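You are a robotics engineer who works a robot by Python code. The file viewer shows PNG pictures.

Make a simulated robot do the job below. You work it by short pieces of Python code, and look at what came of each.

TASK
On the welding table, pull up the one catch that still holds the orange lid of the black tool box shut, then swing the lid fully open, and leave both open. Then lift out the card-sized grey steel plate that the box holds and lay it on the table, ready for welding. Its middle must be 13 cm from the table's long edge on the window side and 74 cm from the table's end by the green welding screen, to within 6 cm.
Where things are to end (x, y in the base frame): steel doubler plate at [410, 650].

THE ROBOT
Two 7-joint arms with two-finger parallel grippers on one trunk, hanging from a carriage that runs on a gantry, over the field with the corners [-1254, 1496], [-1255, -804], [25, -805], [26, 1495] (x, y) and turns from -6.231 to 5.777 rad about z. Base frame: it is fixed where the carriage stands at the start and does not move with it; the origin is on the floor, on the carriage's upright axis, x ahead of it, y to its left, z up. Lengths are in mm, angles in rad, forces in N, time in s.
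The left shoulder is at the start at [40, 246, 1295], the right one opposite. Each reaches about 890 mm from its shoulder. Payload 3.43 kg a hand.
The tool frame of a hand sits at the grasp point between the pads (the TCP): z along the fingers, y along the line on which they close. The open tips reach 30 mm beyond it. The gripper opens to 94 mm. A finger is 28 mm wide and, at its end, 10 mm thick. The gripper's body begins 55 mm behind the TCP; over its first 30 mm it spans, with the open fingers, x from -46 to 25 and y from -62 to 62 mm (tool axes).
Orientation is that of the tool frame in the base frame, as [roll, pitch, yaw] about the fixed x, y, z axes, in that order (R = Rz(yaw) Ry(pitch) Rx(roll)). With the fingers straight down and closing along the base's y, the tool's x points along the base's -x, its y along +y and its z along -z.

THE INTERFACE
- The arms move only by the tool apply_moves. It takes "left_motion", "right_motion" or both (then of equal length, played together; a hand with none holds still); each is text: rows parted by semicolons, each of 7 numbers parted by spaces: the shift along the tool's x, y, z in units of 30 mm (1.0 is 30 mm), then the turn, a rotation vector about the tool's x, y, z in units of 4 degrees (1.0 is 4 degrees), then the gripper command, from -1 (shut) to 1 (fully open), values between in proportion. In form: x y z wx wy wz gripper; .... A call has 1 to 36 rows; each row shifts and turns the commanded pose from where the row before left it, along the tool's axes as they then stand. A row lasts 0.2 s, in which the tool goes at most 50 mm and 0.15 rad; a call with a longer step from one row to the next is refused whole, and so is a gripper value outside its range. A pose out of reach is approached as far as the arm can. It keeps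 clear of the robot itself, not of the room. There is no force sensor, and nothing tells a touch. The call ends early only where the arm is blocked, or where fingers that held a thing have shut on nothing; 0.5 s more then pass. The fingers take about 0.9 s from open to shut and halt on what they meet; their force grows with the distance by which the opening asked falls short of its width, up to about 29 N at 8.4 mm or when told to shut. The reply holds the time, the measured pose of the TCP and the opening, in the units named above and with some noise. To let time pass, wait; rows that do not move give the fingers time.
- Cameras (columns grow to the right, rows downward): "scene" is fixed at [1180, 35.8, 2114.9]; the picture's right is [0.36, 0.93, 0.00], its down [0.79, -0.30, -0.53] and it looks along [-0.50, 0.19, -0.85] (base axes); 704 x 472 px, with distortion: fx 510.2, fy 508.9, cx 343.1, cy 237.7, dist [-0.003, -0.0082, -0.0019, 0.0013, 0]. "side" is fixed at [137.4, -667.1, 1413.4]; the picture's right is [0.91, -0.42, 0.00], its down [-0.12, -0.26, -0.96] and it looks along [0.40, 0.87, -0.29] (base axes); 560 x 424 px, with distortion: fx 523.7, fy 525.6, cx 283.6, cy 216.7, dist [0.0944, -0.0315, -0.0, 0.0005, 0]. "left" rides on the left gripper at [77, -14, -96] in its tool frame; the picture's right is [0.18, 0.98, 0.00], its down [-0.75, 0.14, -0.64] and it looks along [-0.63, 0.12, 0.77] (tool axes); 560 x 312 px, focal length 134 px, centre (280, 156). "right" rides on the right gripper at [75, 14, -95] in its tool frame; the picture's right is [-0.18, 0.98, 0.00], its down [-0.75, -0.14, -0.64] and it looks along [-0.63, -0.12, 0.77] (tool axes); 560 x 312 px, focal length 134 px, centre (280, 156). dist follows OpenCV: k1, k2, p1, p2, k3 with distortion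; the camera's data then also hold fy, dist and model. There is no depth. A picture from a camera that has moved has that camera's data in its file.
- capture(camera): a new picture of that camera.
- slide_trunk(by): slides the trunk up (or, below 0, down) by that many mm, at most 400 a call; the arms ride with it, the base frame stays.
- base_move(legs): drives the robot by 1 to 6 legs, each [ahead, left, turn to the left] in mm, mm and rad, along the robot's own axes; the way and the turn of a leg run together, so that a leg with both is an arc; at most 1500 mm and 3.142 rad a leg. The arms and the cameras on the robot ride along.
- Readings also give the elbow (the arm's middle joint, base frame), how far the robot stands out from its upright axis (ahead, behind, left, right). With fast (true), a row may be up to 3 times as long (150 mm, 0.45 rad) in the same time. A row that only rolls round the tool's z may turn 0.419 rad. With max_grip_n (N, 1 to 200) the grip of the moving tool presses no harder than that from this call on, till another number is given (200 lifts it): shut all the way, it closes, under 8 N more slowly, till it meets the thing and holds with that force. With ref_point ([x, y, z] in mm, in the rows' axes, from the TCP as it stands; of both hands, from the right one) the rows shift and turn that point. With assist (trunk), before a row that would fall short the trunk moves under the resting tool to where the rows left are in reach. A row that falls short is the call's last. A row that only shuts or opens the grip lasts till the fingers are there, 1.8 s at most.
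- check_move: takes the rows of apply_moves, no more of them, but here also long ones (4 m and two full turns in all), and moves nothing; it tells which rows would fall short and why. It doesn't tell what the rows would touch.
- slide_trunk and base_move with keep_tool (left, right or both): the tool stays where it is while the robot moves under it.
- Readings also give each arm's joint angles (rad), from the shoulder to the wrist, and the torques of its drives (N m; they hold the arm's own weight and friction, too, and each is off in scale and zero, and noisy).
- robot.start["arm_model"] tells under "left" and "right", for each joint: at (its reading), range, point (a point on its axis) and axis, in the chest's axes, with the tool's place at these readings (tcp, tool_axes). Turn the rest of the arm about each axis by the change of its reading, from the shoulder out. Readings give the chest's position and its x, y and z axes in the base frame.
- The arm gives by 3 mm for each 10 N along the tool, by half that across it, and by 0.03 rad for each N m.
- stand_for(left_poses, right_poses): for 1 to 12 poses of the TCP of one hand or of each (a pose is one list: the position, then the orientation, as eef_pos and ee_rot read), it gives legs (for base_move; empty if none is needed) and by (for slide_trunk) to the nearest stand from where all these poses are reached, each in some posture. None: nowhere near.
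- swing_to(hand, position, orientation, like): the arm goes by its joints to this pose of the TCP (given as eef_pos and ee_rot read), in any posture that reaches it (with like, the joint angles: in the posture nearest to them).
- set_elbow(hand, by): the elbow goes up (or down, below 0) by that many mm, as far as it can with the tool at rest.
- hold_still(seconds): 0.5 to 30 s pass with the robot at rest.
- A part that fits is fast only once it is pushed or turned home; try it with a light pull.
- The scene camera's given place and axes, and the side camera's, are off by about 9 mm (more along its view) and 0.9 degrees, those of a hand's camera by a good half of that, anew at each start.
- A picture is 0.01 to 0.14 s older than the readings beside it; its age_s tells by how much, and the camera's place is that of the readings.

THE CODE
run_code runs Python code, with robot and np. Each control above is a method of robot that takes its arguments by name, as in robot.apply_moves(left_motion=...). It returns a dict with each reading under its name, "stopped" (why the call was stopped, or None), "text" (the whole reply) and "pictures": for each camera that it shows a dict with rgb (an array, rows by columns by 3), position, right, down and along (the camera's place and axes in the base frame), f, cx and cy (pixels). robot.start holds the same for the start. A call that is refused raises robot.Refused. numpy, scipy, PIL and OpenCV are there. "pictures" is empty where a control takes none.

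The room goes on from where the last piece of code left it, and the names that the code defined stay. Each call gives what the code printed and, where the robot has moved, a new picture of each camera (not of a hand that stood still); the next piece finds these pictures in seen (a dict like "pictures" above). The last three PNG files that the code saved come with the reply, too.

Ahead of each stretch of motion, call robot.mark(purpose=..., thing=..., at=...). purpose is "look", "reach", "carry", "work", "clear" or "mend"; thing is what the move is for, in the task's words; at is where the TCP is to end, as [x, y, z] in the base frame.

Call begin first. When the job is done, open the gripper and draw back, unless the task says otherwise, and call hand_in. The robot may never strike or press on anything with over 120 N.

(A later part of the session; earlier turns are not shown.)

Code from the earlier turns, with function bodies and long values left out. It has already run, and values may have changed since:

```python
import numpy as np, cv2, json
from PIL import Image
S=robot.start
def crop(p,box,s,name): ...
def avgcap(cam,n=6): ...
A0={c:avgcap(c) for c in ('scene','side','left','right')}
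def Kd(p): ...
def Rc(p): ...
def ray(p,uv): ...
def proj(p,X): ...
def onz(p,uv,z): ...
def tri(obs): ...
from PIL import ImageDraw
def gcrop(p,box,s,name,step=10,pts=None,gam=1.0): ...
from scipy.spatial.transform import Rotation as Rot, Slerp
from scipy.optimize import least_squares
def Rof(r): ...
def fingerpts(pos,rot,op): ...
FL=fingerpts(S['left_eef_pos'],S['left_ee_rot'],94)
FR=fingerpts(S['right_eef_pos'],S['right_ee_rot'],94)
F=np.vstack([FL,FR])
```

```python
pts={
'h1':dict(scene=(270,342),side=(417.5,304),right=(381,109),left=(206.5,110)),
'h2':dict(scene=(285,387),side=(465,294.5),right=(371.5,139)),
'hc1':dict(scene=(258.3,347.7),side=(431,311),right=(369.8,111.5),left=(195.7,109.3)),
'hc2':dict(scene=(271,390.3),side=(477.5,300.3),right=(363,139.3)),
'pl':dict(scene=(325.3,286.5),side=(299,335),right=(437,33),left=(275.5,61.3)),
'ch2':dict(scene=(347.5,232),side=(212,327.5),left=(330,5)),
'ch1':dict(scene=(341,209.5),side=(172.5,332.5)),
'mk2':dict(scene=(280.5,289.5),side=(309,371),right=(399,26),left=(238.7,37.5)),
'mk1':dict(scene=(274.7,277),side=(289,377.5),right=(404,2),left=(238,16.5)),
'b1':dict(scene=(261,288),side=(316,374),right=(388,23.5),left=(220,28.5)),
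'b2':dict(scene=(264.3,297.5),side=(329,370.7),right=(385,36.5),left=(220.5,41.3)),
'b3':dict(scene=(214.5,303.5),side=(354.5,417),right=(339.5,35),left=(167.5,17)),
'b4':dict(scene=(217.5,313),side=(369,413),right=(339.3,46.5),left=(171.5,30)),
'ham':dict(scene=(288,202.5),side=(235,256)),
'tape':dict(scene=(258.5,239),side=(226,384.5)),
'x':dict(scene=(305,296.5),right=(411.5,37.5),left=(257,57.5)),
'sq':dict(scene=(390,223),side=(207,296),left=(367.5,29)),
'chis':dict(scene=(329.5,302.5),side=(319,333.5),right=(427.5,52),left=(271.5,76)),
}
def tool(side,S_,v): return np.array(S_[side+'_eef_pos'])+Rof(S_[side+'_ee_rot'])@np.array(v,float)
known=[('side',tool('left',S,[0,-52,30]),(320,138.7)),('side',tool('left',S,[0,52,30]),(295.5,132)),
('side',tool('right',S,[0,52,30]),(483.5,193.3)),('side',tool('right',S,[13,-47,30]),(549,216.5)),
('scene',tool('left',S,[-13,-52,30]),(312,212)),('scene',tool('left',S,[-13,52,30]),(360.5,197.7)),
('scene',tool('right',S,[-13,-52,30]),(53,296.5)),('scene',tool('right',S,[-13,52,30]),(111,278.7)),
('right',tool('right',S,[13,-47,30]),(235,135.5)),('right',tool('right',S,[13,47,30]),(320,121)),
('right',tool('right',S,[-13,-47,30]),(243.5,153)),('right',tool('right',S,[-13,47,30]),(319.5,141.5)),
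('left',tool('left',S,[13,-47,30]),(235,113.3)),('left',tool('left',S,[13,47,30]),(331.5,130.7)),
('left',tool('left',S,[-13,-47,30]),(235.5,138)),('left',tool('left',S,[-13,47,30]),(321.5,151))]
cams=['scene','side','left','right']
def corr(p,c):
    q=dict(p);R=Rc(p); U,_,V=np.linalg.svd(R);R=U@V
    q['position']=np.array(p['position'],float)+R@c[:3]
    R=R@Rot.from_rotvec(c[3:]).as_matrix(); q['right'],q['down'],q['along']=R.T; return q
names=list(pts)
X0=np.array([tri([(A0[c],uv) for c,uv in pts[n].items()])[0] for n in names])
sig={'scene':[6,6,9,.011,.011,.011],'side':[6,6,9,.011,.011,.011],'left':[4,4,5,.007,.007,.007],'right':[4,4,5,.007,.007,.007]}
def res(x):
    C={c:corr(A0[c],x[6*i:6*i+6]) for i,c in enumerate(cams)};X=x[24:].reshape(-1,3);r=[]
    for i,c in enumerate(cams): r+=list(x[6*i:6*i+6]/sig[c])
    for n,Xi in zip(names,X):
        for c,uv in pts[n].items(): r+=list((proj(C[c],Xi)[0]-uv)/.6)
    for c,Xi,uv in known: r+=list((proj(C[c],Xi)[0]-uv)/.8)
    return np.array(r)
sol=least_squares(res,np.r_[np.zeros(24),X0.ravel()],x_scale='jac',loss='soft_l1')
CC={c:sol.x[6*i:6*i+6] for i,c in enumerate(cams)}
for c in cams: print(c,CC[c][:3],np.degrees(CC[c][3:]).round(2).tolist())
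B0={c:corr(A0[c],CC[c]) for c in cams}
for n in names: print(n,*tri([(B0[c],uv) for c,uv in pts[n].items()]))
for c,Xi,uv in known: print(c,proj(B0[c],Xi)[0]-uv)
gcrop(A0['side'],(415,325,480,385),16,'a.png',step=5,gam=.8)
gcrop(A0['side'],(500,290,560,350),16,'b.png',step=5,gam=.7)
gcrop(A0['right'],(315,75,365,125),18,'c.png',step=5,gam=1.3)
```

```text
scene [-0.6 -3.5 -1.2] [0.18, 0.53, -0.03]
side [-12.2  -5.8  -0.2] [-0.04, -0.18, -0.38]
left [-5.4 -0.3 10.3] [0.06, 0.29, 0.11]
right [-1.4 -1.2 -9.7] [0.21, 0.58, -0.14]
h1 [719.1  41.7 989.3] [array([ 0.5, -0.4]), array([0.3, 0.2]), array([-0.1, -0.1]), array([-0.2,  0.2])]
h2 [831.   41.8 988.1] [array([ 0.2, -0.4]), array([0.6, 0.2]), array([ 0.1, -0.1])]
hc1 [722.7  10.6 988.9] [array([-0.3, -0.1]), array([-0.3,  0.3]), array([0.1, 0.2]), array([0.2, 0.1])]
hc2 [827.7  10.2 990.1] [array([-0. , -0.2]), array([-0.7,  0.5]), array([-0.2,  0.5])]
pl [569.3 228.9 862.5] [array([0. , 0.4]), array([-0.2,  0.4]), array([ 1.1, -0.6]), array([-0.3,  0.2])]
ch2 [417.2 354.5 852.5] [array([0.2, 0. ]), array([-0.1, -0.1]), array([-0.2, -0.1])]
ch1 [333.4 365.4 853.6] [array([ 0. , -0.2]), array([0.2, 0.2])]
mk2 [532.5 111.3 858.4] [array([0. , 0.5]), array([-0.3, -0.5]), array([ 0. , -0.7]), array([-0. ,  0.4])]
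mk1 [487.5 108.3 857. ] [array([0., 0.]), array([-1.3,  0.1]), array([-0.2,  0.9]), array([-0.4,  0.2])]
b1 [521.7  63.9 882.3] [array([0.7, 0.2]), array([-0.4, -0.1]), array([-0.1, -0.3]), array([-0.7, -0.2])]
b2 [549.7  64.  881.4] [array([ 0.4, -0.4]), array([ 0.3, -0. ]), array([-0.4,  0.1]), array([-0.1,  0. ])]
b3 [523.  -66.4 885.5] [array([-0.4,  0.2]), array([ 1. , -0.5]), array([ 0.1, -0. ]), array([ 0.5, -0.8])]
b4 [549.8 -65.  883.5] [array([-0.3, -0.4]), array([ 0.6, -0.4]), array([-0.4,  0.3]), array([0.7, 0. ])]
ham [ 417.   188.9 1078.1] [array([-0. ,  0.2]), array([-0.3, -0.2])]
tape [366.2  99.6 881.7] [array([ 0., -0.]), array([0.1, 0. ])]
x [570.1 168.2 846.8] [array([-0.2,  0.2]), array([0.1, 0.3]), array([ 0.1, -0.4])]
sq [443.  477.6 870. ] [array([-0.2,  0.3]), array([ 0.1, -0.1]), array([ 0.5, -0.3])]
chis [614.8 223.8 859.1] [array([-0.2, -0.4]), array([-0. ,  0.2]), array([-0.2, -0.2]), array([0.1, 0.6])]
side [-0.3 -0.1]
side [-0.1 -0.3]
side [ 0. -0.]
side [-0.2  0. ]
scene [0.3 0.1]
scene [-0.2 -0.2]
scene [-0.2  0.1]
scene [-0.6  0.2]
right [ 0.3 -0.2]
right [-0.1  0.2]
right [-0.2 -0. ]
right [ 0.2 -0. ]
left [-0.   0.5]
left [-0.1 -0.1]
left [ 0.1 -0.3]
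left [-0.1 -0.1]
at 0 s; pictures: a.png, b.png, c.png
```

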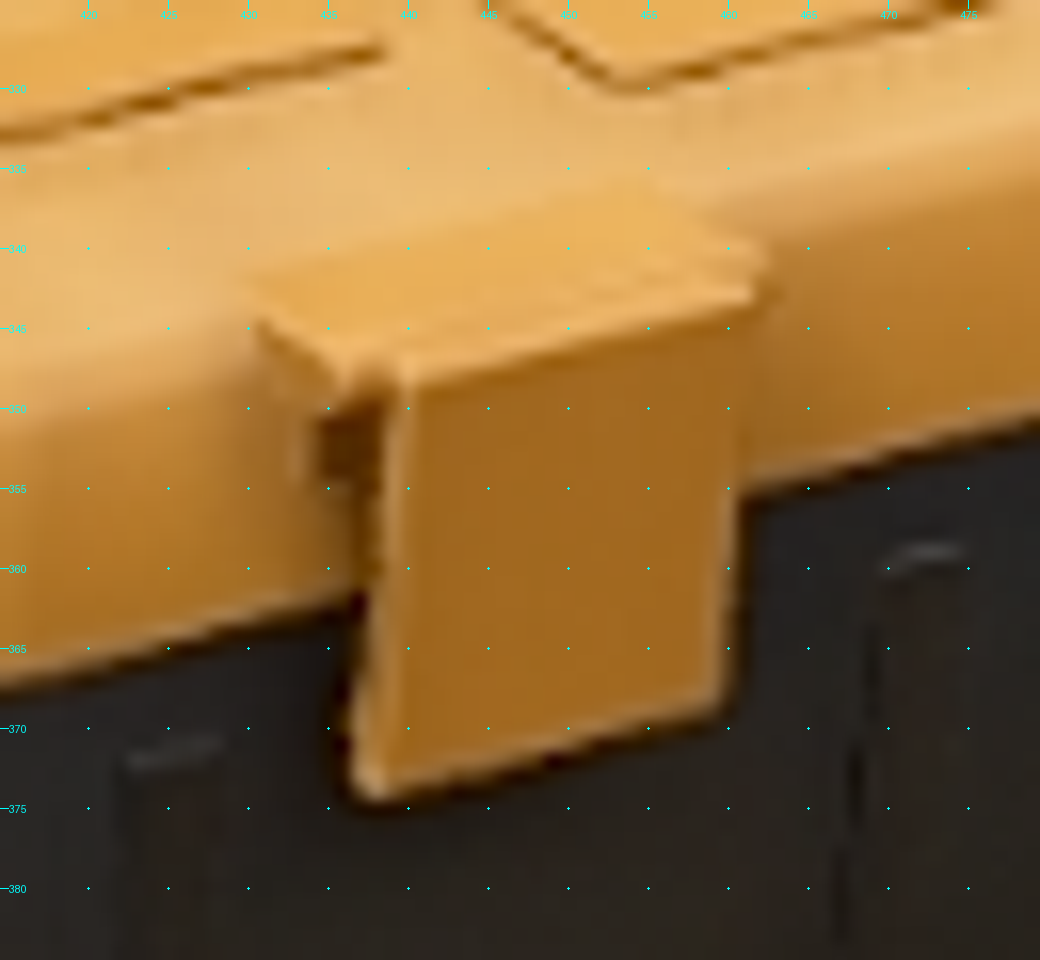

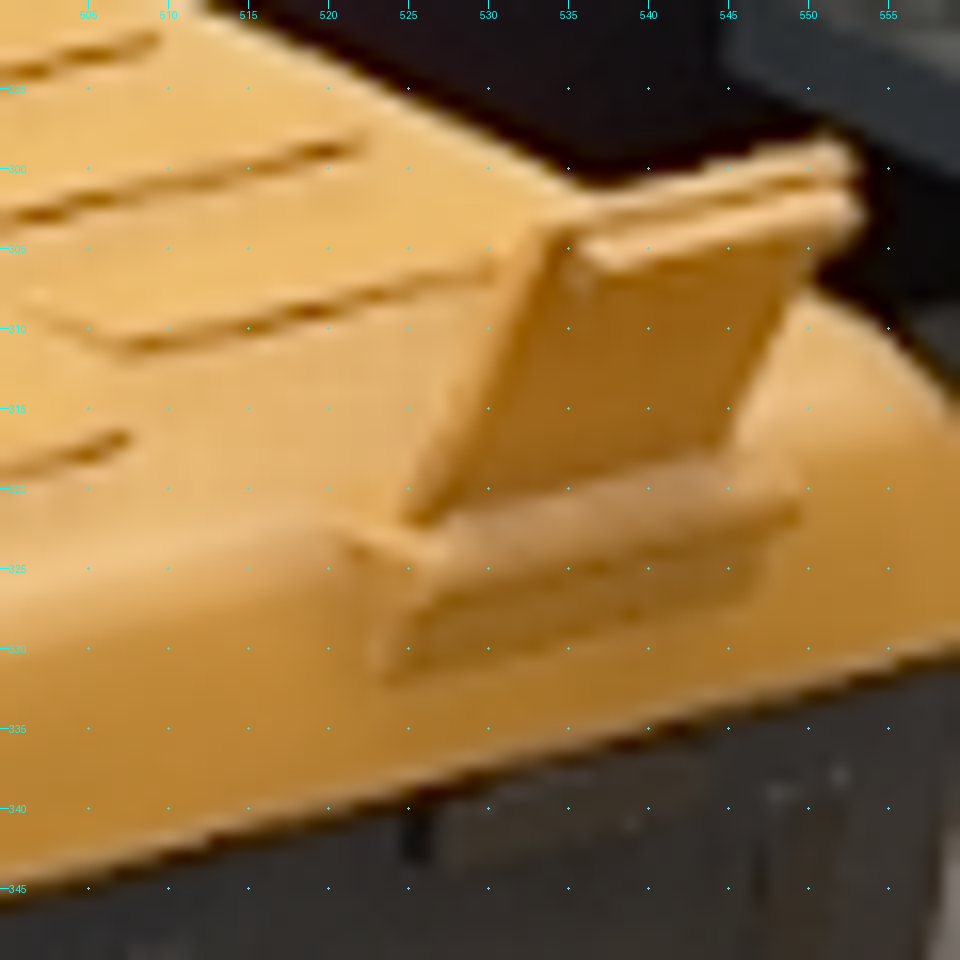

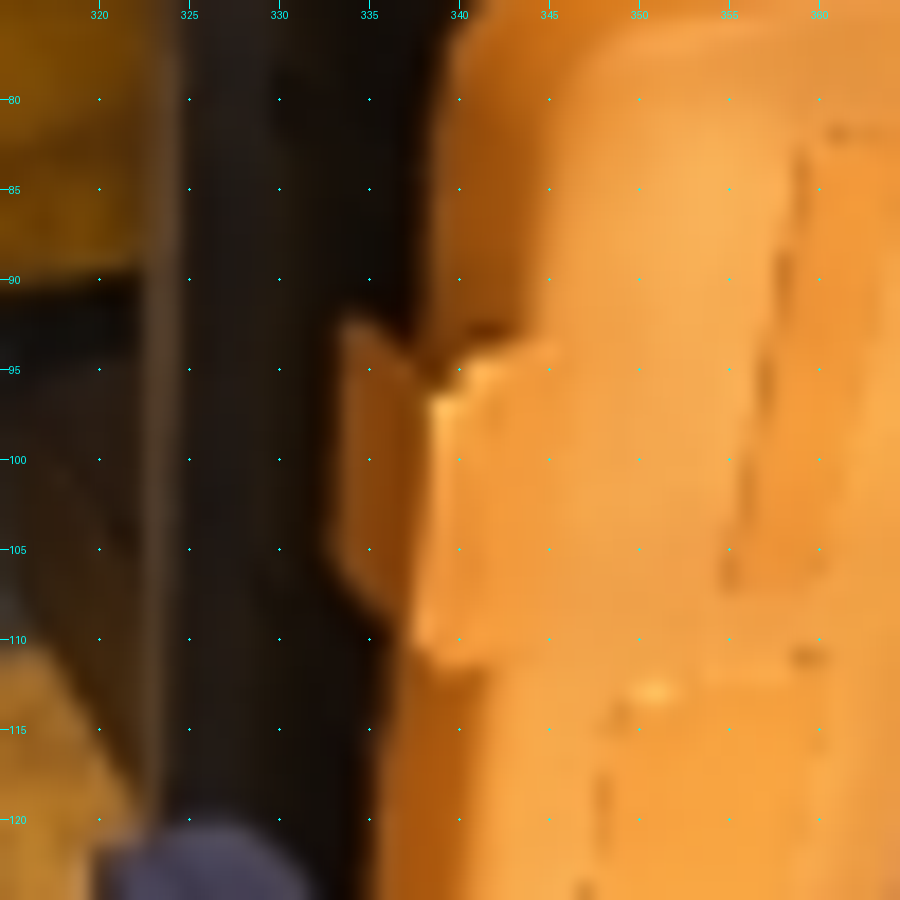

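```python
def T(**o): return tri([(B0[c],uv) for c,uv in o.items()])
print('catch top near',T(side=(440,348),right=(338.5,96.5),scene=(210.5,338),left=(154,78.5)))
print('catch top far',T(side=(461.5,343),right=(337.3,110),scene=(215.3,354.5)))
print('catch bot near',T(side=(438.3,374.5),right=(333.3,92.3)))
print('catch bot far',T(side=(459.7,369),right=(332.8,105.5)))
print('open tip near',T(side=(533.5,302.5),scene=(228,411.5),left=(168,145)))
print('open tip far',T(side=(552,298.7),scene=(233,431),left=(172.3,153.5)))
print('hinge1 a',T(scene=(287.5,312),left=(229,86.3)))
print('hinge1 b',T(scene=(291.5,324.5),left=(229.5,99)))
def onp(p,uv,ax,val):
    o,v=ray(p,uv); return o+v*(val-o[ax])/v[ax]
print('label corners',T(side=(453,329.7),scene=(231,355.3),right=(348.5,113.5)),T(side=(507.5,316.8),scene=(244.5,403)))
print('rib',T(side=(405.5,335.3),scene=(228.5,320.5),right=(359,82.5)))
for uv in [(190,248.5),(247,470),(428,180),(700,94)]: print('table',onz(B0['scene'],uv,848))
gcrop(A0['scene'],(200,290,300,380),12,'a.png',step=5,gam=1.2)
gcrop(A0['scene'],(215,380,340,472),11,'b.png',step=5,gam=1.)
gcrop(A0['side'],(340,270,560,424),6.5,'c.png',step=10,gam=.5)
```

```text
catch top near (array([659. , -87.6, 983.2]), [array([-0.6,  0.6]), array([ 0.5, -0.5]), array([-0.2,  0.4]), array([-0.3,  0.7])])
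catch top far (array([702. , -87.3, 982.8]), [array([-0.7,  0.2]), array([0.4, 0.1]), array([-0.6,  0.4])])
catch bot near (array([659.6, -90. , 938.4]), [array([0.2, 0. ]), array([ 0.1, -0.1])])
catch bot far (array([703.7, -88.3, 936.5]), [array([-0.2, -0. ]), array([-0.1,  0.1])])
open tip near (array([ 850.4,  -86.5, 1026. ]), [array([-0.8, -0. ]), array([-0.3,  0.4]), array([0. , 0.1])])
open tip far (array([ 891.4,  -86.8, 1024.2]), [array([-1.3,  0.7]), array([-0.4,  0.2]), array([-0.2,  0.5])])
hinge1 a (array([646.7, 103.8, 955.8]), [array([0.2, 0. ]), array([-0.1, -0.1])])
hinge1 b (array([683. , 103.3, 957.9]), [array([0.5, 0. ]), array([-0.4, -0.2])])
label corners (array([717.6, -52.7, 985.8]), [array([0.3, 0. ]), array([-0.1,  0.1]), array([ 0.2, -0.2])]) (array([834.3, -53. , 987.1]), [array([-0.9, -0.3]), array([-0.4,  0.6])])
rib (array([631.7, -37. , 985.8]), [array([-0.4,  0.1]), array([-0.2,  0.2]), array([0.2, 0.1])])
table [305.5 -93.8 848. ]
table [939.9 -97.5 848. ]
table [320.7 666.4 848. ]
table [ 311.4 1766.3  848. ]
at 0 s; pictures: a.png, b.png, c.png
```

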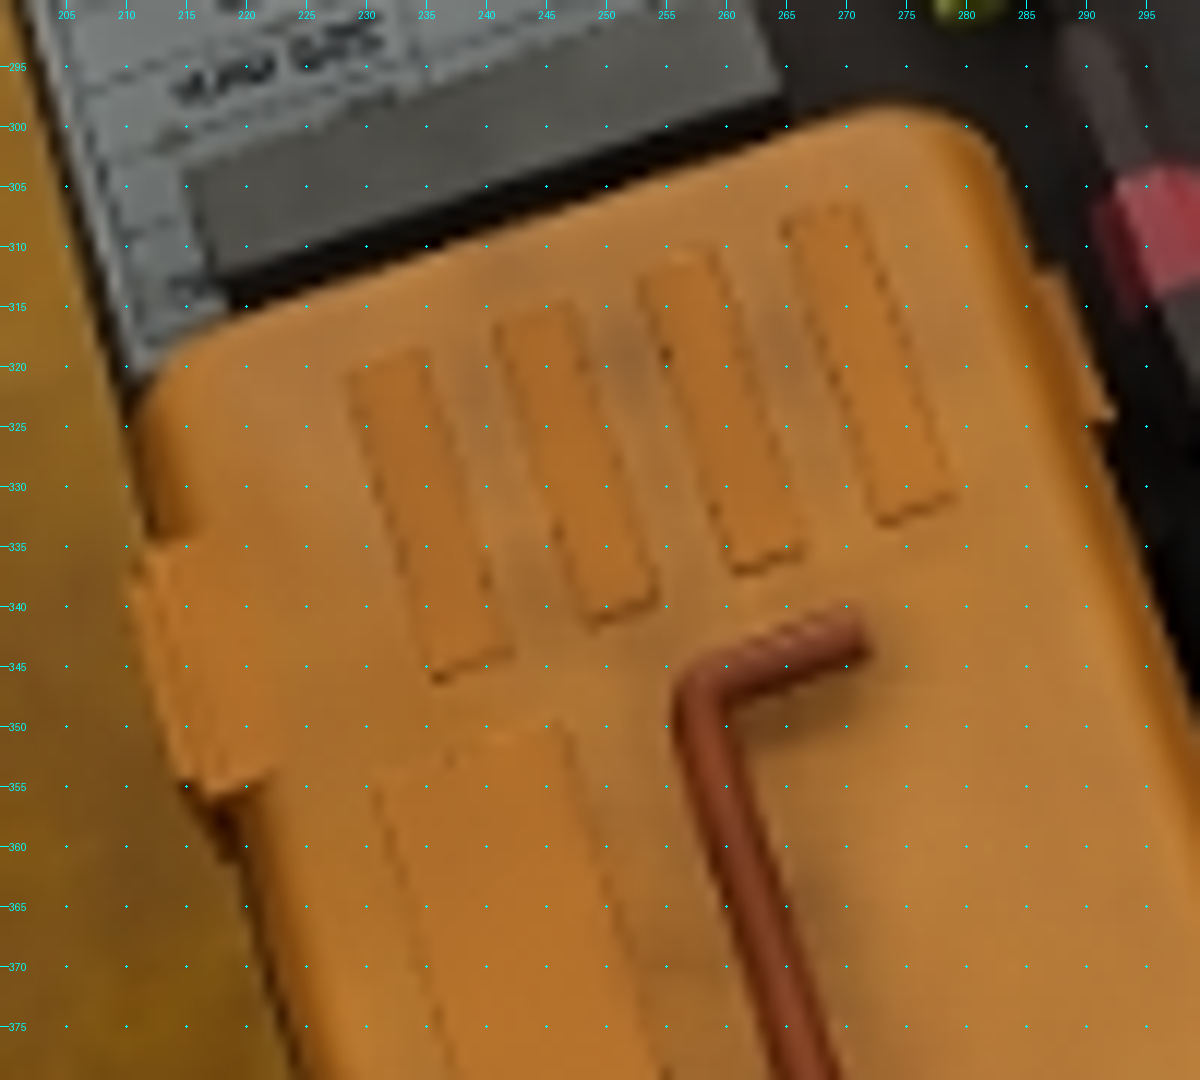

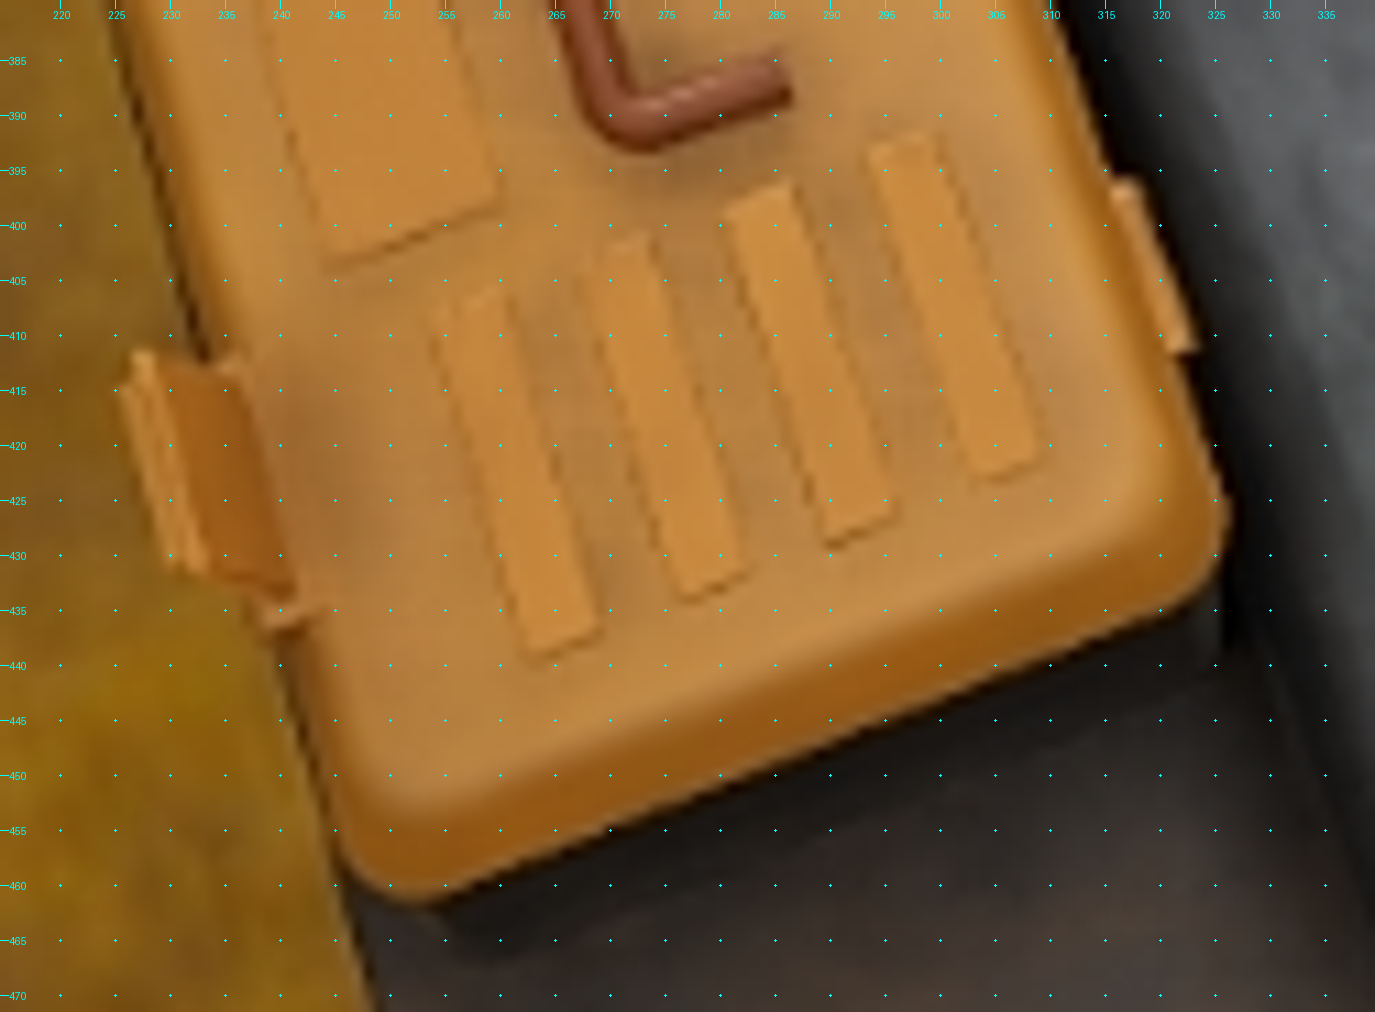

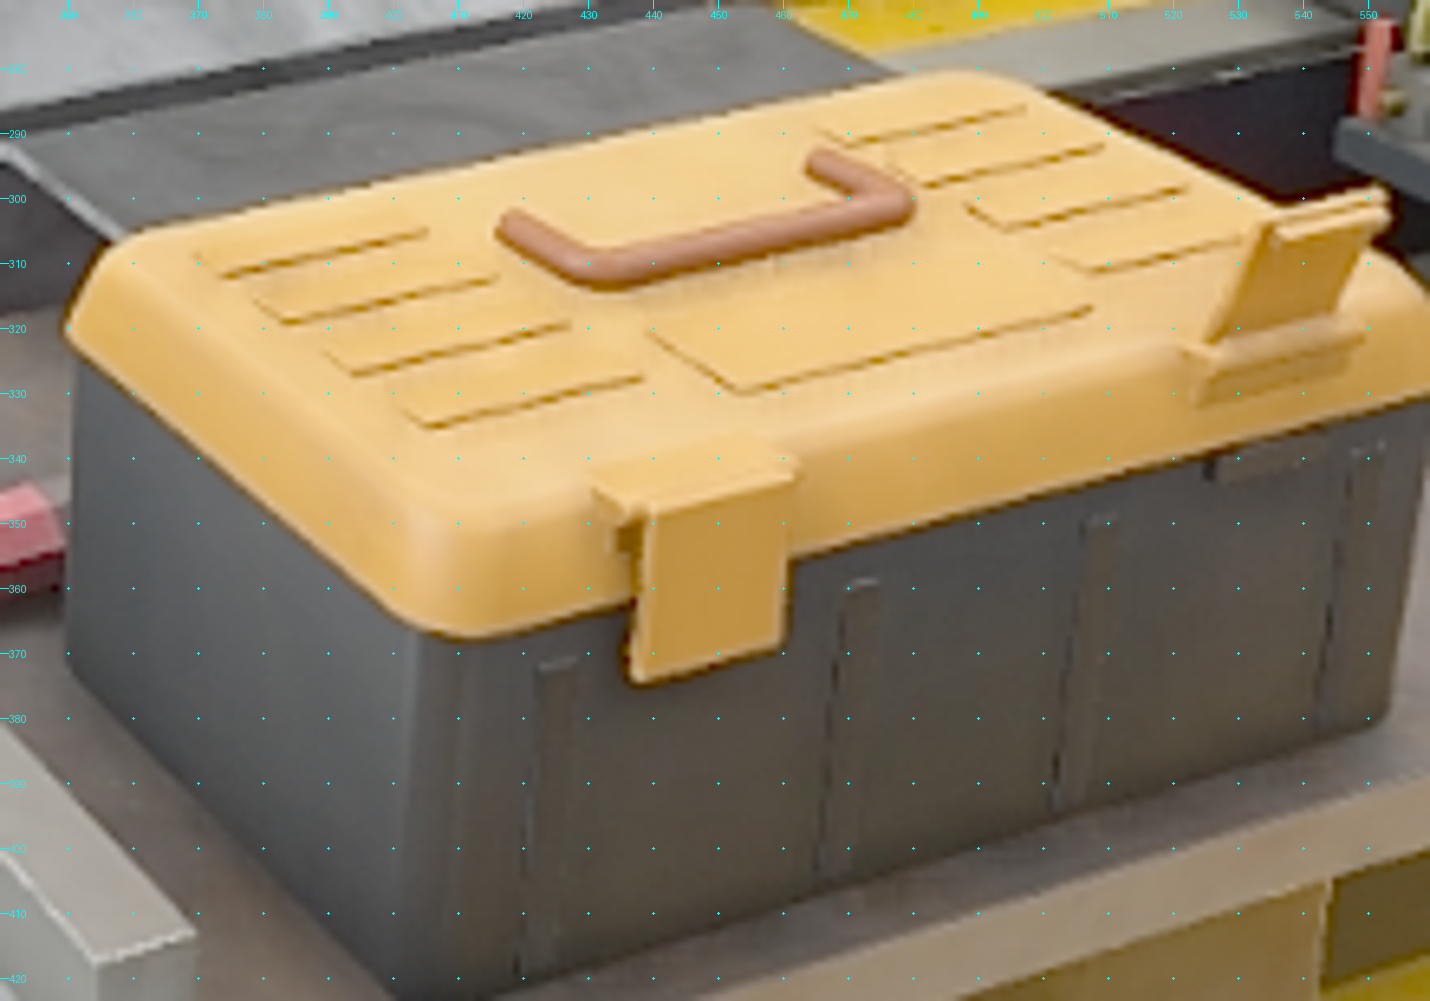

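```python
AM=S['arm_model']
def rv(a,t):
    K=np.array([[0,-a[2],a[1]],[a[2],0,-a[0]],[-a[1],a[0],0]]);return np.eye(3)+np.sin(t)*K+(1-np.cos(t))*K@K
MD={s:dict(at=np.array(m['at']),P=np.array(m['point']),A=np.array(m['axis'])/np.linalg.norm(m['axis'],axis=1)[:,None],tcp=np.array(m['tcp']),R=np.array(m['tool_axes']).T,rg=np.array(m['range'])) for s,m in AM.items()}
def fk(s,q):
    m=MD[s];R=np.eye(3);t=np.zeros(3);Ps=[];As=[]
    for i in range(7):
        p=R@m['P'][i]+t;a=R@m['A'][i];Ps.append(p);As.append(a)
        Q=rv(a,q[i]-m['at'][i]);R=Q@R;t=Q@(t-p)+p
    return R@m['tcp']+t,R@m['R'],np.array(Ps),np.array(As)
def ik(s,p,R,q0,it=60,cen=0.05):
    m=MD[s];q=np.array(q0,float);lo,hi=m['rg'].T;mid=(lo+hi)/2;hw=(hi-lo)/2
    for k in range(it):
        x,Rr,Ps,As=fk(s,q);e=np.r_[(p-x)/300,Rot.from_matrix(R@Rr.T).as_rotvec()]
        J=np.vstack([np.cross(As,x-Ps).T/300,As.T])
        act=np.ones(7)
        for _ in range(3):
            Ja=J*act;Ji=Ja.T@np.linalg.inv(Ja@Ja.T+1e-3*np.eye(6))
            g=-cen*((q-mid)/hw)**5*(k<it-8)
            dq=Ji@e+act*((np.eye(7)-Ji@Ja)@g)
            bad=((q+dq>hi)&(q>=hi-1e-6))|((q+dq<lo)&(q<=lo+1e-6))
            if not bad.any():break
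            act[bad]=0
        n=np.abs(dq).max()
        q=np.clip(q+dq*min(1,.3/max(n,1e-9)),lo,hi)
    x,Rr,Ps,As=fk(s,q)
    return q,np.linalg.norm(p-x),np.linalg.norm(Rot.from_matrix(R@Rr.T).as_rotvec()),Ps
def Rz(h): return rv([0,0,1],h)
def Rx(h): return rv([1,0,0],h)
def Rp(deg,camup=True):
    # tool points +y, pitched down by deg; closes along x
    R0=np.array([[0,0,1],[1,0,0],[0,1,0.]]).T if camup else np.array([[0,0,-1],[-1,0,0],[0,1,0.]]).T
    return Rx(-np.radians(deg))@R0
print(np.linalg.det(Rp(0)),Rp(90))
# surroundings
print('screen foot',onz(B0['scene'],(12,265),30),onz(B0['scene'],(20,470),30))
for uv in [(160,0),(200,78),(228,135)]: print(onz(B0['right'],uv,30),onz(B0['right'],uv,150))
print('channel',T(side=(338,293),scene=(358,311),left=(281,107.5)))
print('channel far',T(side=(455,270.5),scene=(411,437),left=(269,169)))
print('pile edge',T(side=(302,227),scene=(437,274)))
print('pile edge2',T(side=(292,187),scene=(476,246)))
for uv in [(161,338),(197,423),(88,178)]: print('edge',onz(B0['side'],uv,848),onz(B0['side'],uv,850))
print('paper corner',T(side=(218,422),scene=(242,242)))
print('paper corner',T(side=(318,393.5),scene=(259,288)))
for uv in [(470,353.5),(500,346),(550,332.5)]: print('lid low edge',onp(B0['side'],uv,1,-76), onp(B0['side'],uv,1,-80))
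for uv in [(338,85),(335.5,118)]: print('lid low edge R',onp(B0['right'],uv,1,-76), onp(B0['right'],uv,1,-80))
for uv in [(222.5,372),(232,408),(243.5,447)]: print('lid low edge S',onz(B0['scene'],uv,955))
for uv in [(440,418),(540,385)]: print('body bottom',onz(B0['side'],uv,850))
gcrop(A0['right'],(0,0,560,312),2.5,'a.png',step=20,gam=.6)
gcrop(A0['scene'],(0,0,704,472),2,'b.png',step=20,gam=.7)
gcrop(A0['left'],(0,0,560,312),2.5,'c.png',step=20,gam=.6)
```

```text
1.0 [[ 0.  1.  0.]
 [ 1.  0.  0.]
 [ 0.  0. -1.]]
screen foot [-460.9 -976.8   30. ] [ 485.1 -984.    30. ]
[ 146.5 -984.1   30. ] [ 178.6 -919.   150. ]
[ 615.5 -973.5   30. ] [ 606.4 -909.3  150. ]
[1209.6 -974.2   30. ] [1148.5 -909.9  150. ]
channel (array([691.1, 273.7, 918.7]), [array([ 1.1, -0.4]), array([-0.3,  0.2]), array([ 0.6, -0.6])])
channel far (array([1017. ,  271.4,  917.5]), [array([-0.6,  1. ]), array([ 0.2, -0.5]), array([-0.3,  0.6])])
pile edge (array([ 701.6,  478.5, 1009.5]), [array([1.3, 0.8]), array([ 0.4, -1.5])])
pile edge2 (array([ 707.8,  560.5, 1097.5]), [array([0.1, 0.1]), array([ 0. , -0.1])])
edge [307.8 363.4 848. ] [307.1 359.8 850. ]
edge [305.3  67.4 848. ] [304.7  64.8 850. ]
edge [ 309.3 2071.   848. ] [ 308.7 2061.4  850. ]
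paper corner (array([337.1,  53.6, 848.8]), [array([0.3, 0.2]), array([ 0.1, -0.2])])
paper corner (array([512.5,  52.3, 857.7]), [array([-4.2, -2.5]), array([-1.2,  2.8])])
lid low edge [735.4 -76.  950.3] [731.3 -80.  953.5]
lid low edge [800.7 -76.  949.6] [796.1 -80.  952.8]
lid low edge [916.6 -76.  950.7] [911.2 -80.  953.9]
lid low edge R [641.7 -76.  934.7] [638.5 -80.  946. ]
lid low edge R [750.7 -76.  938.6] [744.9 -80.  949.8]
lid low edge S [736.9 -83.2 955. ]
lid low edge S [824.4 -83.3 955. ]
lid low edge S [913.1 -81.  955. ]
body bottom [675.9 -84.2 850. ]
body bottom [905.2 -80.4 850. ]
at 0 s; pictures: a.png, b.png, c.png
```

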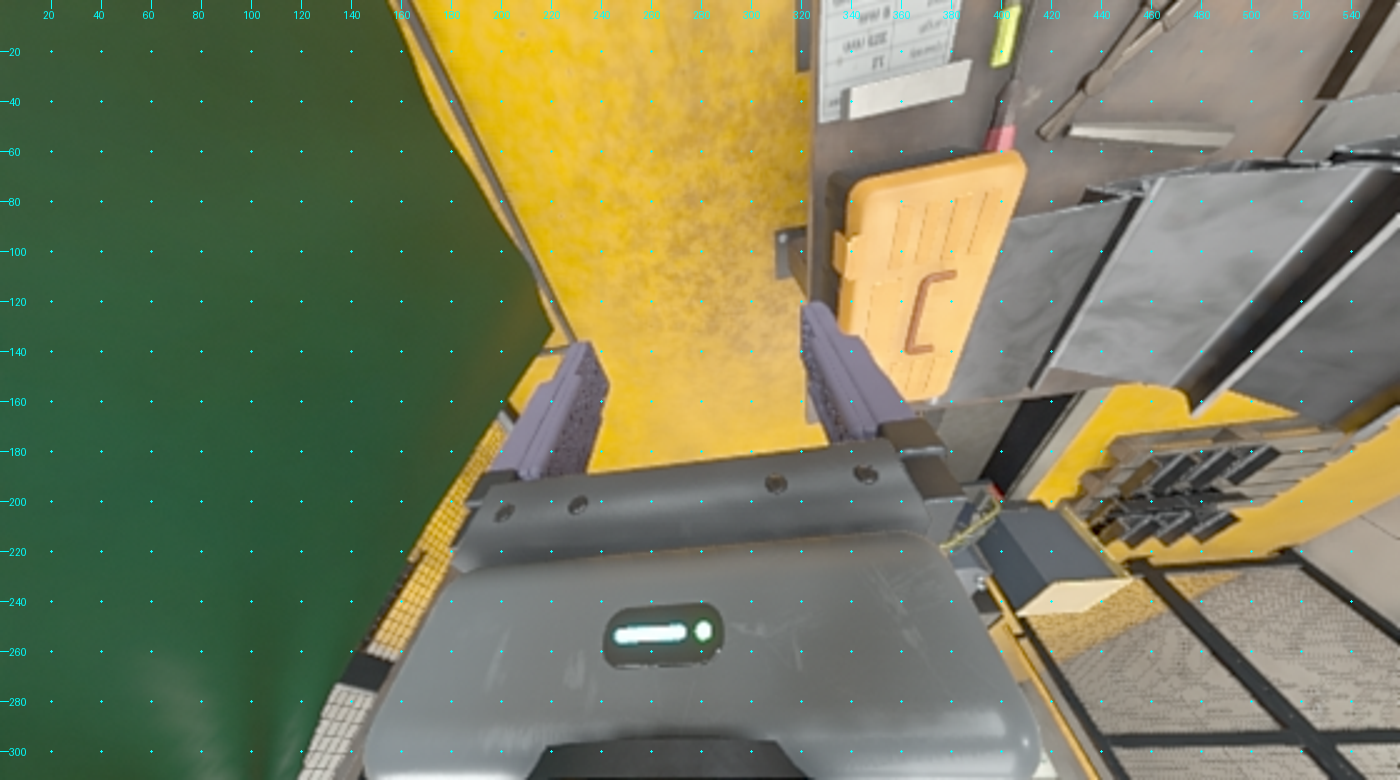

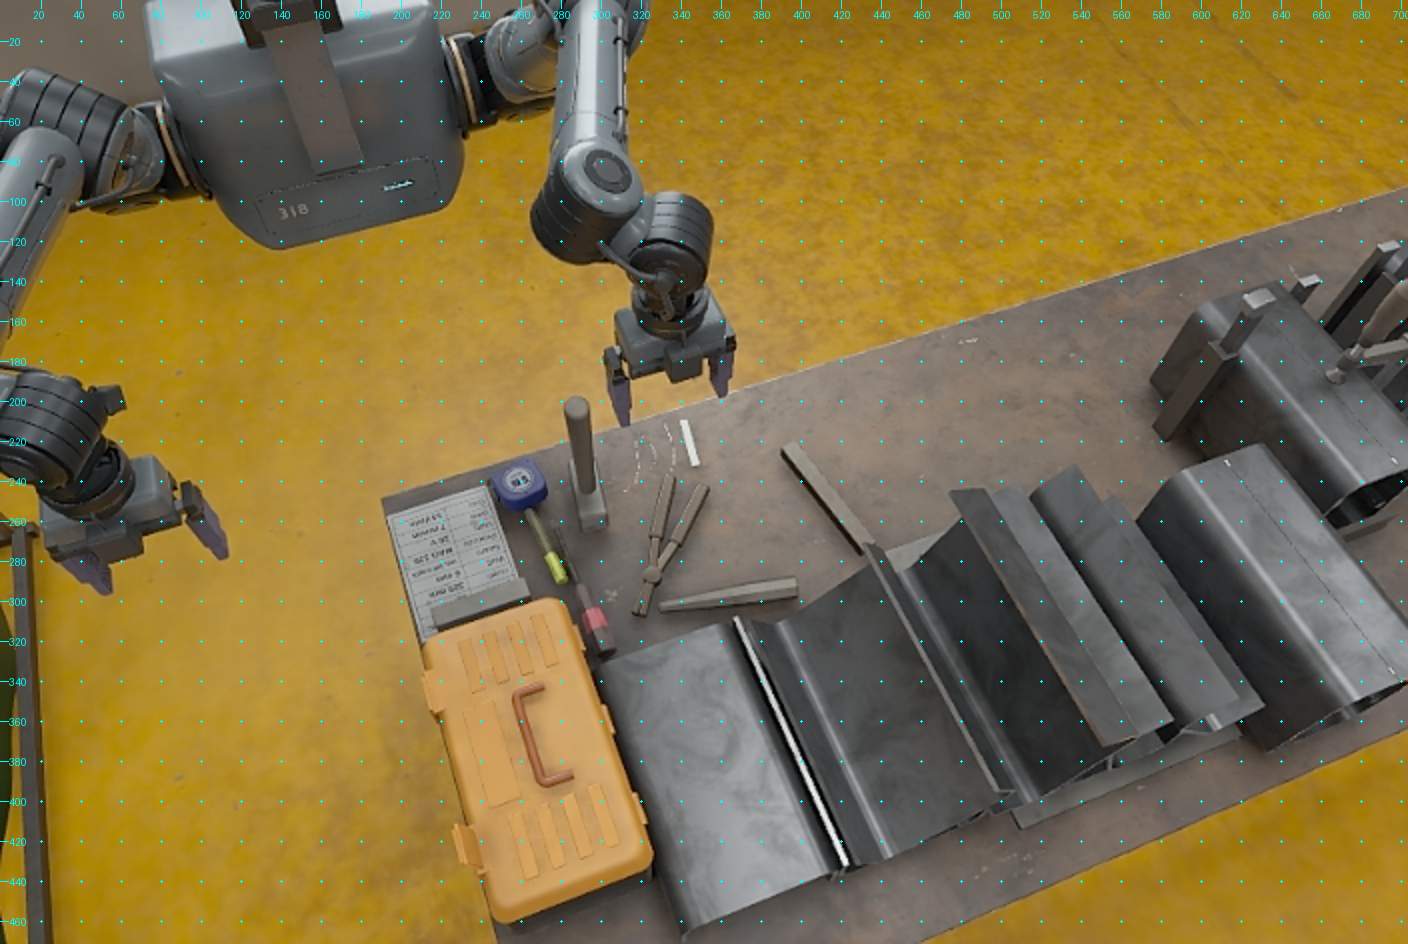

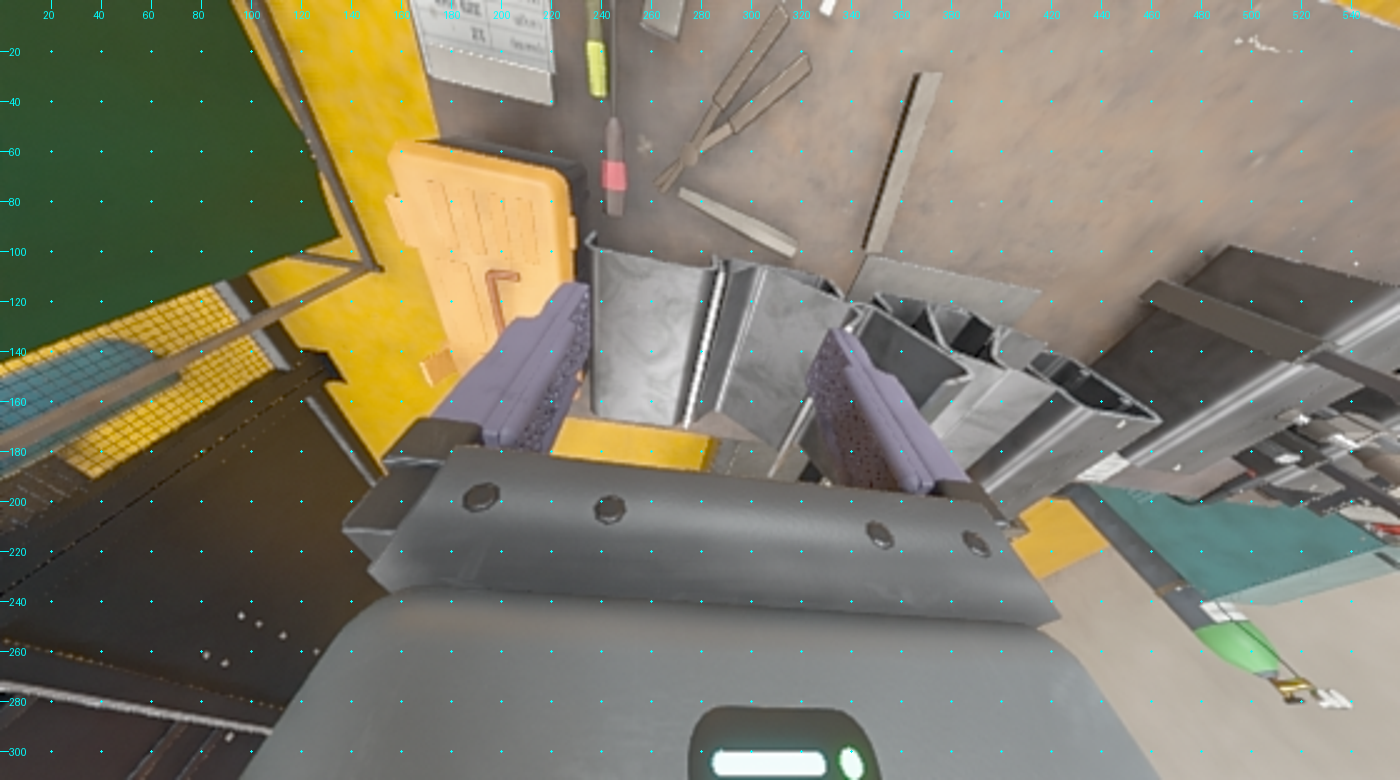

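```python
print('open base outer',onz(B0['scene'],(236,413.5),985),onz(B0['scene'],(241.3,433),985),onz(B0['left'],(178,139),985),onz(B0['left'],(183,148.5),985))
for nm,uv,x in [('tip outer',(533,303),849),('tip inner',(535,303.5),849),('hook',(538,305.7),849),('hook low',(537,308),849),('base outer',(524,322),849),('base inner',(526,322.5),849),('barrel front',(527,325),846),('tab low',(523.5,332),849),('br back',(520,322.5),846)]:
    print(nm,onp(B0['side'],uv,0,x))
for nm,uv,x in [('top outer',(440,348),659.5),('top inner',(438.3,347.3),659.5),('bot outer',(438.3,374.5),659.5),('bot inner',(436.3,373),659.5),('barrel front',(436.5,348.5),656.5),('tab low',(433.3,354.7),659.5),('br back',(430.3,343.5),656.5)]:
    print(nm,onp(B0['side'],uv,0,x))
import time
PIV=np.array([681,-79,981.]);HNG=np.array([681,100,954.])
def rot_about(p,R,c,deg): Q=Rx(-np.radians(deg)); return c+Q@(p-c),Q@R
def chest(st,p,R):
    Q=Rz(st[2]);return Q.T@(p-np.array([st[0],st[1],st[3]])),Q.T@R
qR=np.array(S['right_joint angles'])
t0=time.time()
for st in [(25,0,.6,1150),(25,0,.6,1050),(25,150,.6,1150),(25,-100,.8,1150),(25,50,.9,1150),(25,50,.9,1250),(25,-150,1.2,1150),(25,0,1.2,1150)]:
    print(st)
    p0=np.array([681,-112,950.]);q=qR;out=[]
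    for a in range(0,161,20):
        p,R=rot_about(p0,Rp(0),PIV,a);q,e,er,Ps=ik('right',*chest(st,p,R),q,40);out.append((a,round(e),round(np.degrees(er))))
        if a in(0,100,140):print('   ',a,q.round(2).tolist(),Rz(st[2])@Ps[3]+[st[0],st[1],st[3]])
    print(out)
    p0=np.array([681,-100,1010.]);q=qR;out=[]
    for a in range(0,121,20):
        p,R=rot_about(p0,Rp(0),HNG,a);q,e,er,Ps=ik('right',*chest(st,p,R),q,40);out.append((a,round(e),round(np.degrees(er))))
    print(out,q.round(2).tolist())
print(time.time()-t0)
```

```text
open base outer [847.9 -75.1 985. ] [891.1 -75.  985. ] [850.8 -77.2 985. ] [893.2 -71.  985. ]
tip outer [ 849.   -88.2 1026.1]
tip inner [ 849.   -92.  1026.9]
hook [ 849.   -98.  1025.6]
hook low [ 849.   -96.8 1020.9]
base outer [849.  -76.4 985.1]
base inner [849.  -80.3 986.1]
barrel front [846.  -85.3 984.5]
tab low [849.  -78.  966.9]
br back [846.  -71.2 982.2]
top outer [659.5 -88.2 984.4]
top inner [659.5 -84.4 983.6]
bot outer [659.5 -89.6 938.3]
bot inner [659.5 -84.9 938.1]
barrel front [656.5 -84.  981.9]
tab low [659.5 -74.8 965.1]
br back [656.5 -69.3 982.8]
(25, 0, 0.6, 1150)
    0 [2.4, 1.05, 2.57, 1.64, 1.47, 0.51, -1.27] [ 469.9 -360.1 1245.4]
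    100 [2.22, -0.25, 2.08, 1.65, 1.03, 0.72, -0.85] [ 392.6   23.6 1339.2]
    140 [2.18, -0.4, 2.55, 1.54, -0.25, 1.18, -1.4] [ 359.3   71.3 1311.2]
[(0, 45, 7), (20, 0, 0), (40, 0, 0), (60, 0, 0), (80, 0, 0), (100, 0, 0), (120, 0, 0), (140, 0, 0), (160, 0, 0)]
[(0, 27, 4), (20, 0, 0), (40, 0, 0), (60, 0, 0), (80, 0, 0), (100, 46, 9), (120, 68, 15)] [2.13, -0.36, 2.57, 0.8, 0.83, 1.49, -0.26]
(25, 0, 0.6, 1050)
    0 [2.59, 1.04, 2.57, 1.6, 1.47, 0.57, -1.08] [ 453.7 -368.7 1170.6]
    100 [2.4, -0.2, 2.1, 1.54, 1.12, 0.95, -0.76] [ 370.8  -11.2 1288.5]
    140 [1.97, -0.4, 1.72, 1.2, 1.47, 1.19, -0.33] [ 386.3   74.8 1171.3]
[(0, 14, 2), (20, 0, 0), (40, 0, 0), (60, 0, 0), (80, 0, 0), (100, 0, 0), (120, 0, 0), (140, 5, 1), (160, 6, 1)]
[(0, 5, 1), (20, 0, 0), (40, 0, 0), (60, 0, 0), (80, 22, 5), (100, 52, 11), (120, 59, 11)] [2.06, -0.35, 2.57, 0.47, -0.19, 1.87, -1.24]
(25, 150, 0.6, 1150)
    0 [2.97, 1.71, 2.57, 1.07, 1.44, 1.27, -0.85] [ 397.6 -297.4 1083.6]
    100 [2.21, -0.03, 1.91, 1.71, 0.97, 0.66, -1.2] [ 437.1  112.2 1344.3]
    140 [2.01, -0.4, 2.04, 1.75, 0.32, 0.87, -1.27] [ 382.3  225.5 1276. ]
[(0, 6, 1), (20, 0, 0), (40, 0, 0), (60, 0, 0), (80, 0, 0), (100, 0, 0), (120, 0, 0), (140, 0, 0), (160, 0, 0)]
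[(0, 7, 1), (20, 0, 0), (40, 0, 0), (60, 0, 0), (80, 0, 0), (100, 0, 0), (120, 11, 2)] [2.18, -0.19, 2.57, 0.9, 1.29, 1.51, 0.04]
(25, -100, 0.8, 1150)
    0 [2.79, 1.4, 2.5, 1.65, 1.07, 0.66, -1.45] [ 497.1 -451.  1178.7]
    100 [2.23, -0.23, 2.06, 1.71, 1.02, 0.73, -0.74] [ 385.5  -12.  1345.4]
    140 [1.91, -0.4, 1.92, 1.39, 1.1, 1.19, -0.41] [ 369.1   52.  1246.7]
[(0, 0, 0), (20, 0, 0), (40, 0, 0), (60, 0, 0), (80, 0, 0), (100, 0, 0), (120, 0, 0), (140, 0, 0), (160, 0, 0)]
[(0, 0, 0), (20, 0, 0), (40, 0, 0), (60, 0, 0), (80, 0, 0), (100, 54, 9), (120, 64, 18)] [2.05, -0.31, 2.57, 0.72, 0.31, 1.59, -0.62]
(25, 50, 0.9, 1150)
    0 [2.97, 1.28, 1.87, 1.53, 1.47, 0.6, -1.29] [ 516.8 -262.2 1216.4]
    100 [2.23, 0.03, 1.74, 1.91, 0.96, 0.63, -1.21] [ 442.8  114.5 1352.7]
    140 [1.79, -0.32, 1.66, 1.85, 0.77, 0.83, -1.01] [ 383.2  230.  1220.7]
[(0, 62, 10), (20, 16, 3), (40, 0, 0), (60, 0, 0), (80, 0, 0), (100, 0, 0), (120, 0, 0), (140, 0, 0), (160, 0, 0)]
[(0, 70, 11), (20, 22, 4), (40, 0, 0), (60, 0, 0), (80, 0, 0), (100, 0, 0), (120, 0, 0)] [2.26, -0.06, 2.57, 1.07, 0.85, 1.55, -0.23]
(25, 50, 0.9, 1250)
    0 [2.66, 1.89, 2.57, 0.98, 1.47, 1.06, -1.1] [ 468.6 -295.2 1128.4]
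    100 [2.08, 0.11, 1.9, 1.92, 0.86, 0.41, -1.21] [ 478.9  119.1 1403.7]
    140 [1.69, -0.28, 1.84, 1.81, 0.67, 0.71, -0.89] [ 399.3  228.7 1281.5]
[(0, 45, 2), (20, 0, 0), (40, 0, 0), (60, 0, 0), (80, 0, 0), (100, 0, 0), (120, 0, 0), (140, 0, 0), (160, 0, 0)]
[(0, 49, 8), (20, 0, 0), (40, 0, 0), (60, 0, 0), (80, 0, 0), (100, 0, 0), (120, 0, 0)] [2.05, -0.12, 2.4, 1.06, 1.08, 1.3, -0.05]
(25, -150, 1.2, 1150)
    0 [2.97, 1.18, 1.75, 1.78, 1.47, 0.3, -1.44] [ 580.4 -298.6 1247.3]
    100 [2.24, 0.02, 1.75, 1.93, 0.98, 0.67, -0.9] [ 401.    35.1 1355.3]
    140 [1.88, -0.18, 1.76, 1.7, 0.88, 1.08, -0.68] [ 358.9  111.  1248.9]
[(0, 51, 9), (20, 3, 1), (40, 0, 0), (60, 0, 0), (80, 0, 0), (100, 0, 0), (120, 0, 0), (140, 0, 0), (160, 0, 0)]
[(0, 56, 10), (20, 3, 1), (40, 0, 0), (60, 0, 0), (80, 0, 0), (100, 0, 0), (120, 0, 0)] [1.9, 0.12, 2.56, 0.42, -0.38, 1.96, -1.17]
(25, 0, 1.2, 1150)
    0 [2.97, 1.08, 1.48, 1.81, 1.47, 0.36, -1.46] [ 568.2 -146.5 1281.6]
    100 [2.25, 0.25, 1.5, 2.01, 0.96, 0.59, -1.3] [ 464.4  138.6 1353.3]
    140 [1.76, -0.07, 1.56, 1.97, 0.76, 0.76, -1.08] [ 396.9  256.9 1213.3]
[(0, 106, 25), (20, 57, 14), (40, 11, 3), (60, 0, 0), (80, 0, 0), (100, 0, 0), (120, 0, 0), (140, 0, 0), (160, 0, 0)]
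[(0, 110, 25), (20, 58, 14), (40, 8, 2), (60, 0, 0), (80, 0, 0), (100, 0, 0), (120, 0, 0)] [2.3, 0.06, 2.26, 1.23, 1.0, 1.44, -0.17]
1.3048689365386963
at 0 s; pictures: none, as the robot has not moved
```

```python
PIV=np.array([681,-81.7,982.]);HNG=np.array([681,100,954.])
def margin(s,q):
    lo,hi=MD[s]['rg'].T;return np.minimum(q-lo,hi-q).min()
def tipP(tip,pitch): R=Rp(pitch);return np.array(tip,float)-30*R[:,2],R
pA=tipP([681,-82,950],0);pB=rot_about(*pA,PIV,135)
p2=tipP([681,-72,1010],10);pC=rot_about(*p2,HNG,115);pM=rot_about(*p2,HNG,60)
seeds=[qR,np.array([2.8,1.4,2.4,1.4,1.2,.8,-1.2]),np.array([2.1,-.15,2.3,1.,1.,1.4,-.1])]
def best(st,P_):
    b=(-9,None,None)
    for s0 in seeds:
        q,e,er,Ps=ik('right',*chest(st,*P_),s0,45,cen=.12)
        sc=margin('right',q) if e<1 and er<.01 else -e/300-er
        if sc>b[0]: b=(sc,q,Rz(st[2])@Ps[3]+[st[0],st[1],st[3]])
    return b
t0=time.time();rs=[]
for h in(.5,.7,.9):
  for ys in(-150,-75,0,75):
    for z in(1050,1150,1250):
        st=(22,ys-40*np.sin(h)+246*np.cos(h),h,z)
        m=[best(st,P_) for P_ in(pA,pB,pC)]
        rs.append((min(x[0] for x in m),np.round(st,2).tolist(),[round(x[0],2) for x in m],[x[2].round().tolist() for x in m]))
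for r in sorted(rs,key=lambda r:-r[0])[:14]:print(r)
print(time.time()-t0)
def pose6(p,R): return [float(x) for x in list(p)+list(Rot.from_matrix(R).as_euler('xyz'))]
r=robot.stand_for(right_poses=[pose6(*P_) for P_ in(pA,pB,p2,pM,pC)]);print(r)
```

```text
(np.float64(0.004258445073819672), [22.0, 12.38, 0.7, 1150.0], [np.float64(0.11), np.float64(0.02), np.float64(0.0)], [[450.0, -392.0, 1155.0], [359.0, 111.0, 1311.0], [417.0, 111.0, 1223.0]])
(np.float64(-0.02413826206095992), [22.0, 87.38, 0.7, 1250.0], [np.float64(0.0), np.float64(0.11), np.float64(-0.02)], [[415.0, -317.0, 1126.0], [407.0, 184.0, 1352.0], [410.0, 169.0, 1378.0]])
(np.float64(-0.10657929362014265), [22.0, -28.42, 0.9, 1150.0], [np.float64(-0.11), np.float64(0.12), np.float64(0.08)], [[516.0, -342.0, 1199.0], [364.0, 118.0, 1319.0], [406.0, 130.0, 1249.0]])
(np.float64(-0.11298476942784884), [22.0, 12.38, 0.7, 1050.0], [np.float64(0.03), np.float64(0.0), np.float64(-0.11)], [[454.0, -369.0, 1143.0], [334.0, 95.0, 1252.0], [395.0, 102.0, 1186.0]])
(np.float64(-0.11831531668314892), [22.0, 121.71, 0.5, 1050.0], [np.float64(-0.12), np.float64(0.0), np.float64(0.0)], [[366.0, -353.0, 1093.0], [342.0, 142.0, 1252.0], [388.0, 153.0, 1185.0]])
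(np.float64(-0.14268743129215752), [22.0, 87.38, 0.7, 1150.0], [np.float64(-0.04), np.float64(0.08), np.float64(-0.14)], [[440.0, -325.0, 1115.0], [377.0, 174.0, 1312.0], [394.0, 149.0, 1329.0]])
(np.float64(-0.15655148850282796), [22.0, 196.71, 0.5, 1050.0], [np.float64(-0.16), np.float64(0.04), np.float64(-0.01)], [[363.0, -284.0, 1063.0], [367.0, 210.0, 1237.0], [352.0, 230.0, 1228.0]])
(np.float64(-0.17089540822578897), [22.0, 46.58, 0.9, 1250.0], [np.float64(-0.17), np.float64(0.24), np.float64(0.11)], [[468.0, -298.0, 1131.0], [417.0, 195.0, 1357.0], [421.0, 178.0, 1388.0]])
(np.float64(-0.17234279590222418), [22.0, -28.42, 0.9, 1250.0], [np.float64(0.03), np.float64(0.16), np.float64(-0.17)], [[499.0, -361.0, 1188.0], [394.0, 133.0, 1358.0], [410.0, 115.0, 1377.0]])
(np.float64(-0.18178125304232953), [22.0, 87.38, 0.7, 1050.0], [np.float64(-0.18), np.float64(0.05), np.float64(0.07)], [[450.0, -308.0, 1116.0], [349.0, 160.0, 1254.0], [374.0, 173.0, 1216.0]])
(np.float64(-0.18710755122712724), [22.0, 196.71, 0.5, 1150.0], [np.float64(-0.19), np.float64(0.06), np.float64(-0.04)], [[353.0, -287.0, 1107.0], [392.0, 217.0, 1296.0], [369.0, 211.0, 1333.0]])
(np.float64(-0.2032709427096382), [22.0, 46.71, 0.5, 1050.0], [np.float64(-0.19), np.float64(0.0), np.float64(-0.2)], [[368.0, -420.0, 1126.0], [334.0, 68.0, 1257.0], [381.0, 95.0, 1166.0]])
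(np.float64(-0.23682079691226227), [22.0, 121.71, 0.5, 1250.0], [np.float64(-0.24), np.float64(0.01), np.float64(-0.13)], [[346.0, -360.0, 1174.0], [395.0, 167.0, 1345.0], [394.0, 160.0, 1362.0]])
(np.float64(-0.24599302809461315), [22.0, -28.42, 0.9, 1050.0], [np.float64(-0.25), np.float64(0.09), np.float64(-0.05)], [[505.0, -314.0, 1186.0], [337.0, 99.0, 1260.0], [410.0, 101.0, 1205.0]])
3.360926628112793
solution.py:74: UserWarning: Gimbal lock detected. Setting third angle to zero since it is not possible to uniquely determine all angles.
{'stopped': None, 'text': 'legs: [[22.1, 75.1, 0.0], [0.0, 0.0, 1.047]]\nby: -100.0', 'legs': [[22.1, 75.1, 0.0], [0.0, 0.0, 1.047]], 'by': -100.0, 'pictures': {}}
at 0 s; pictures: scene, side
```

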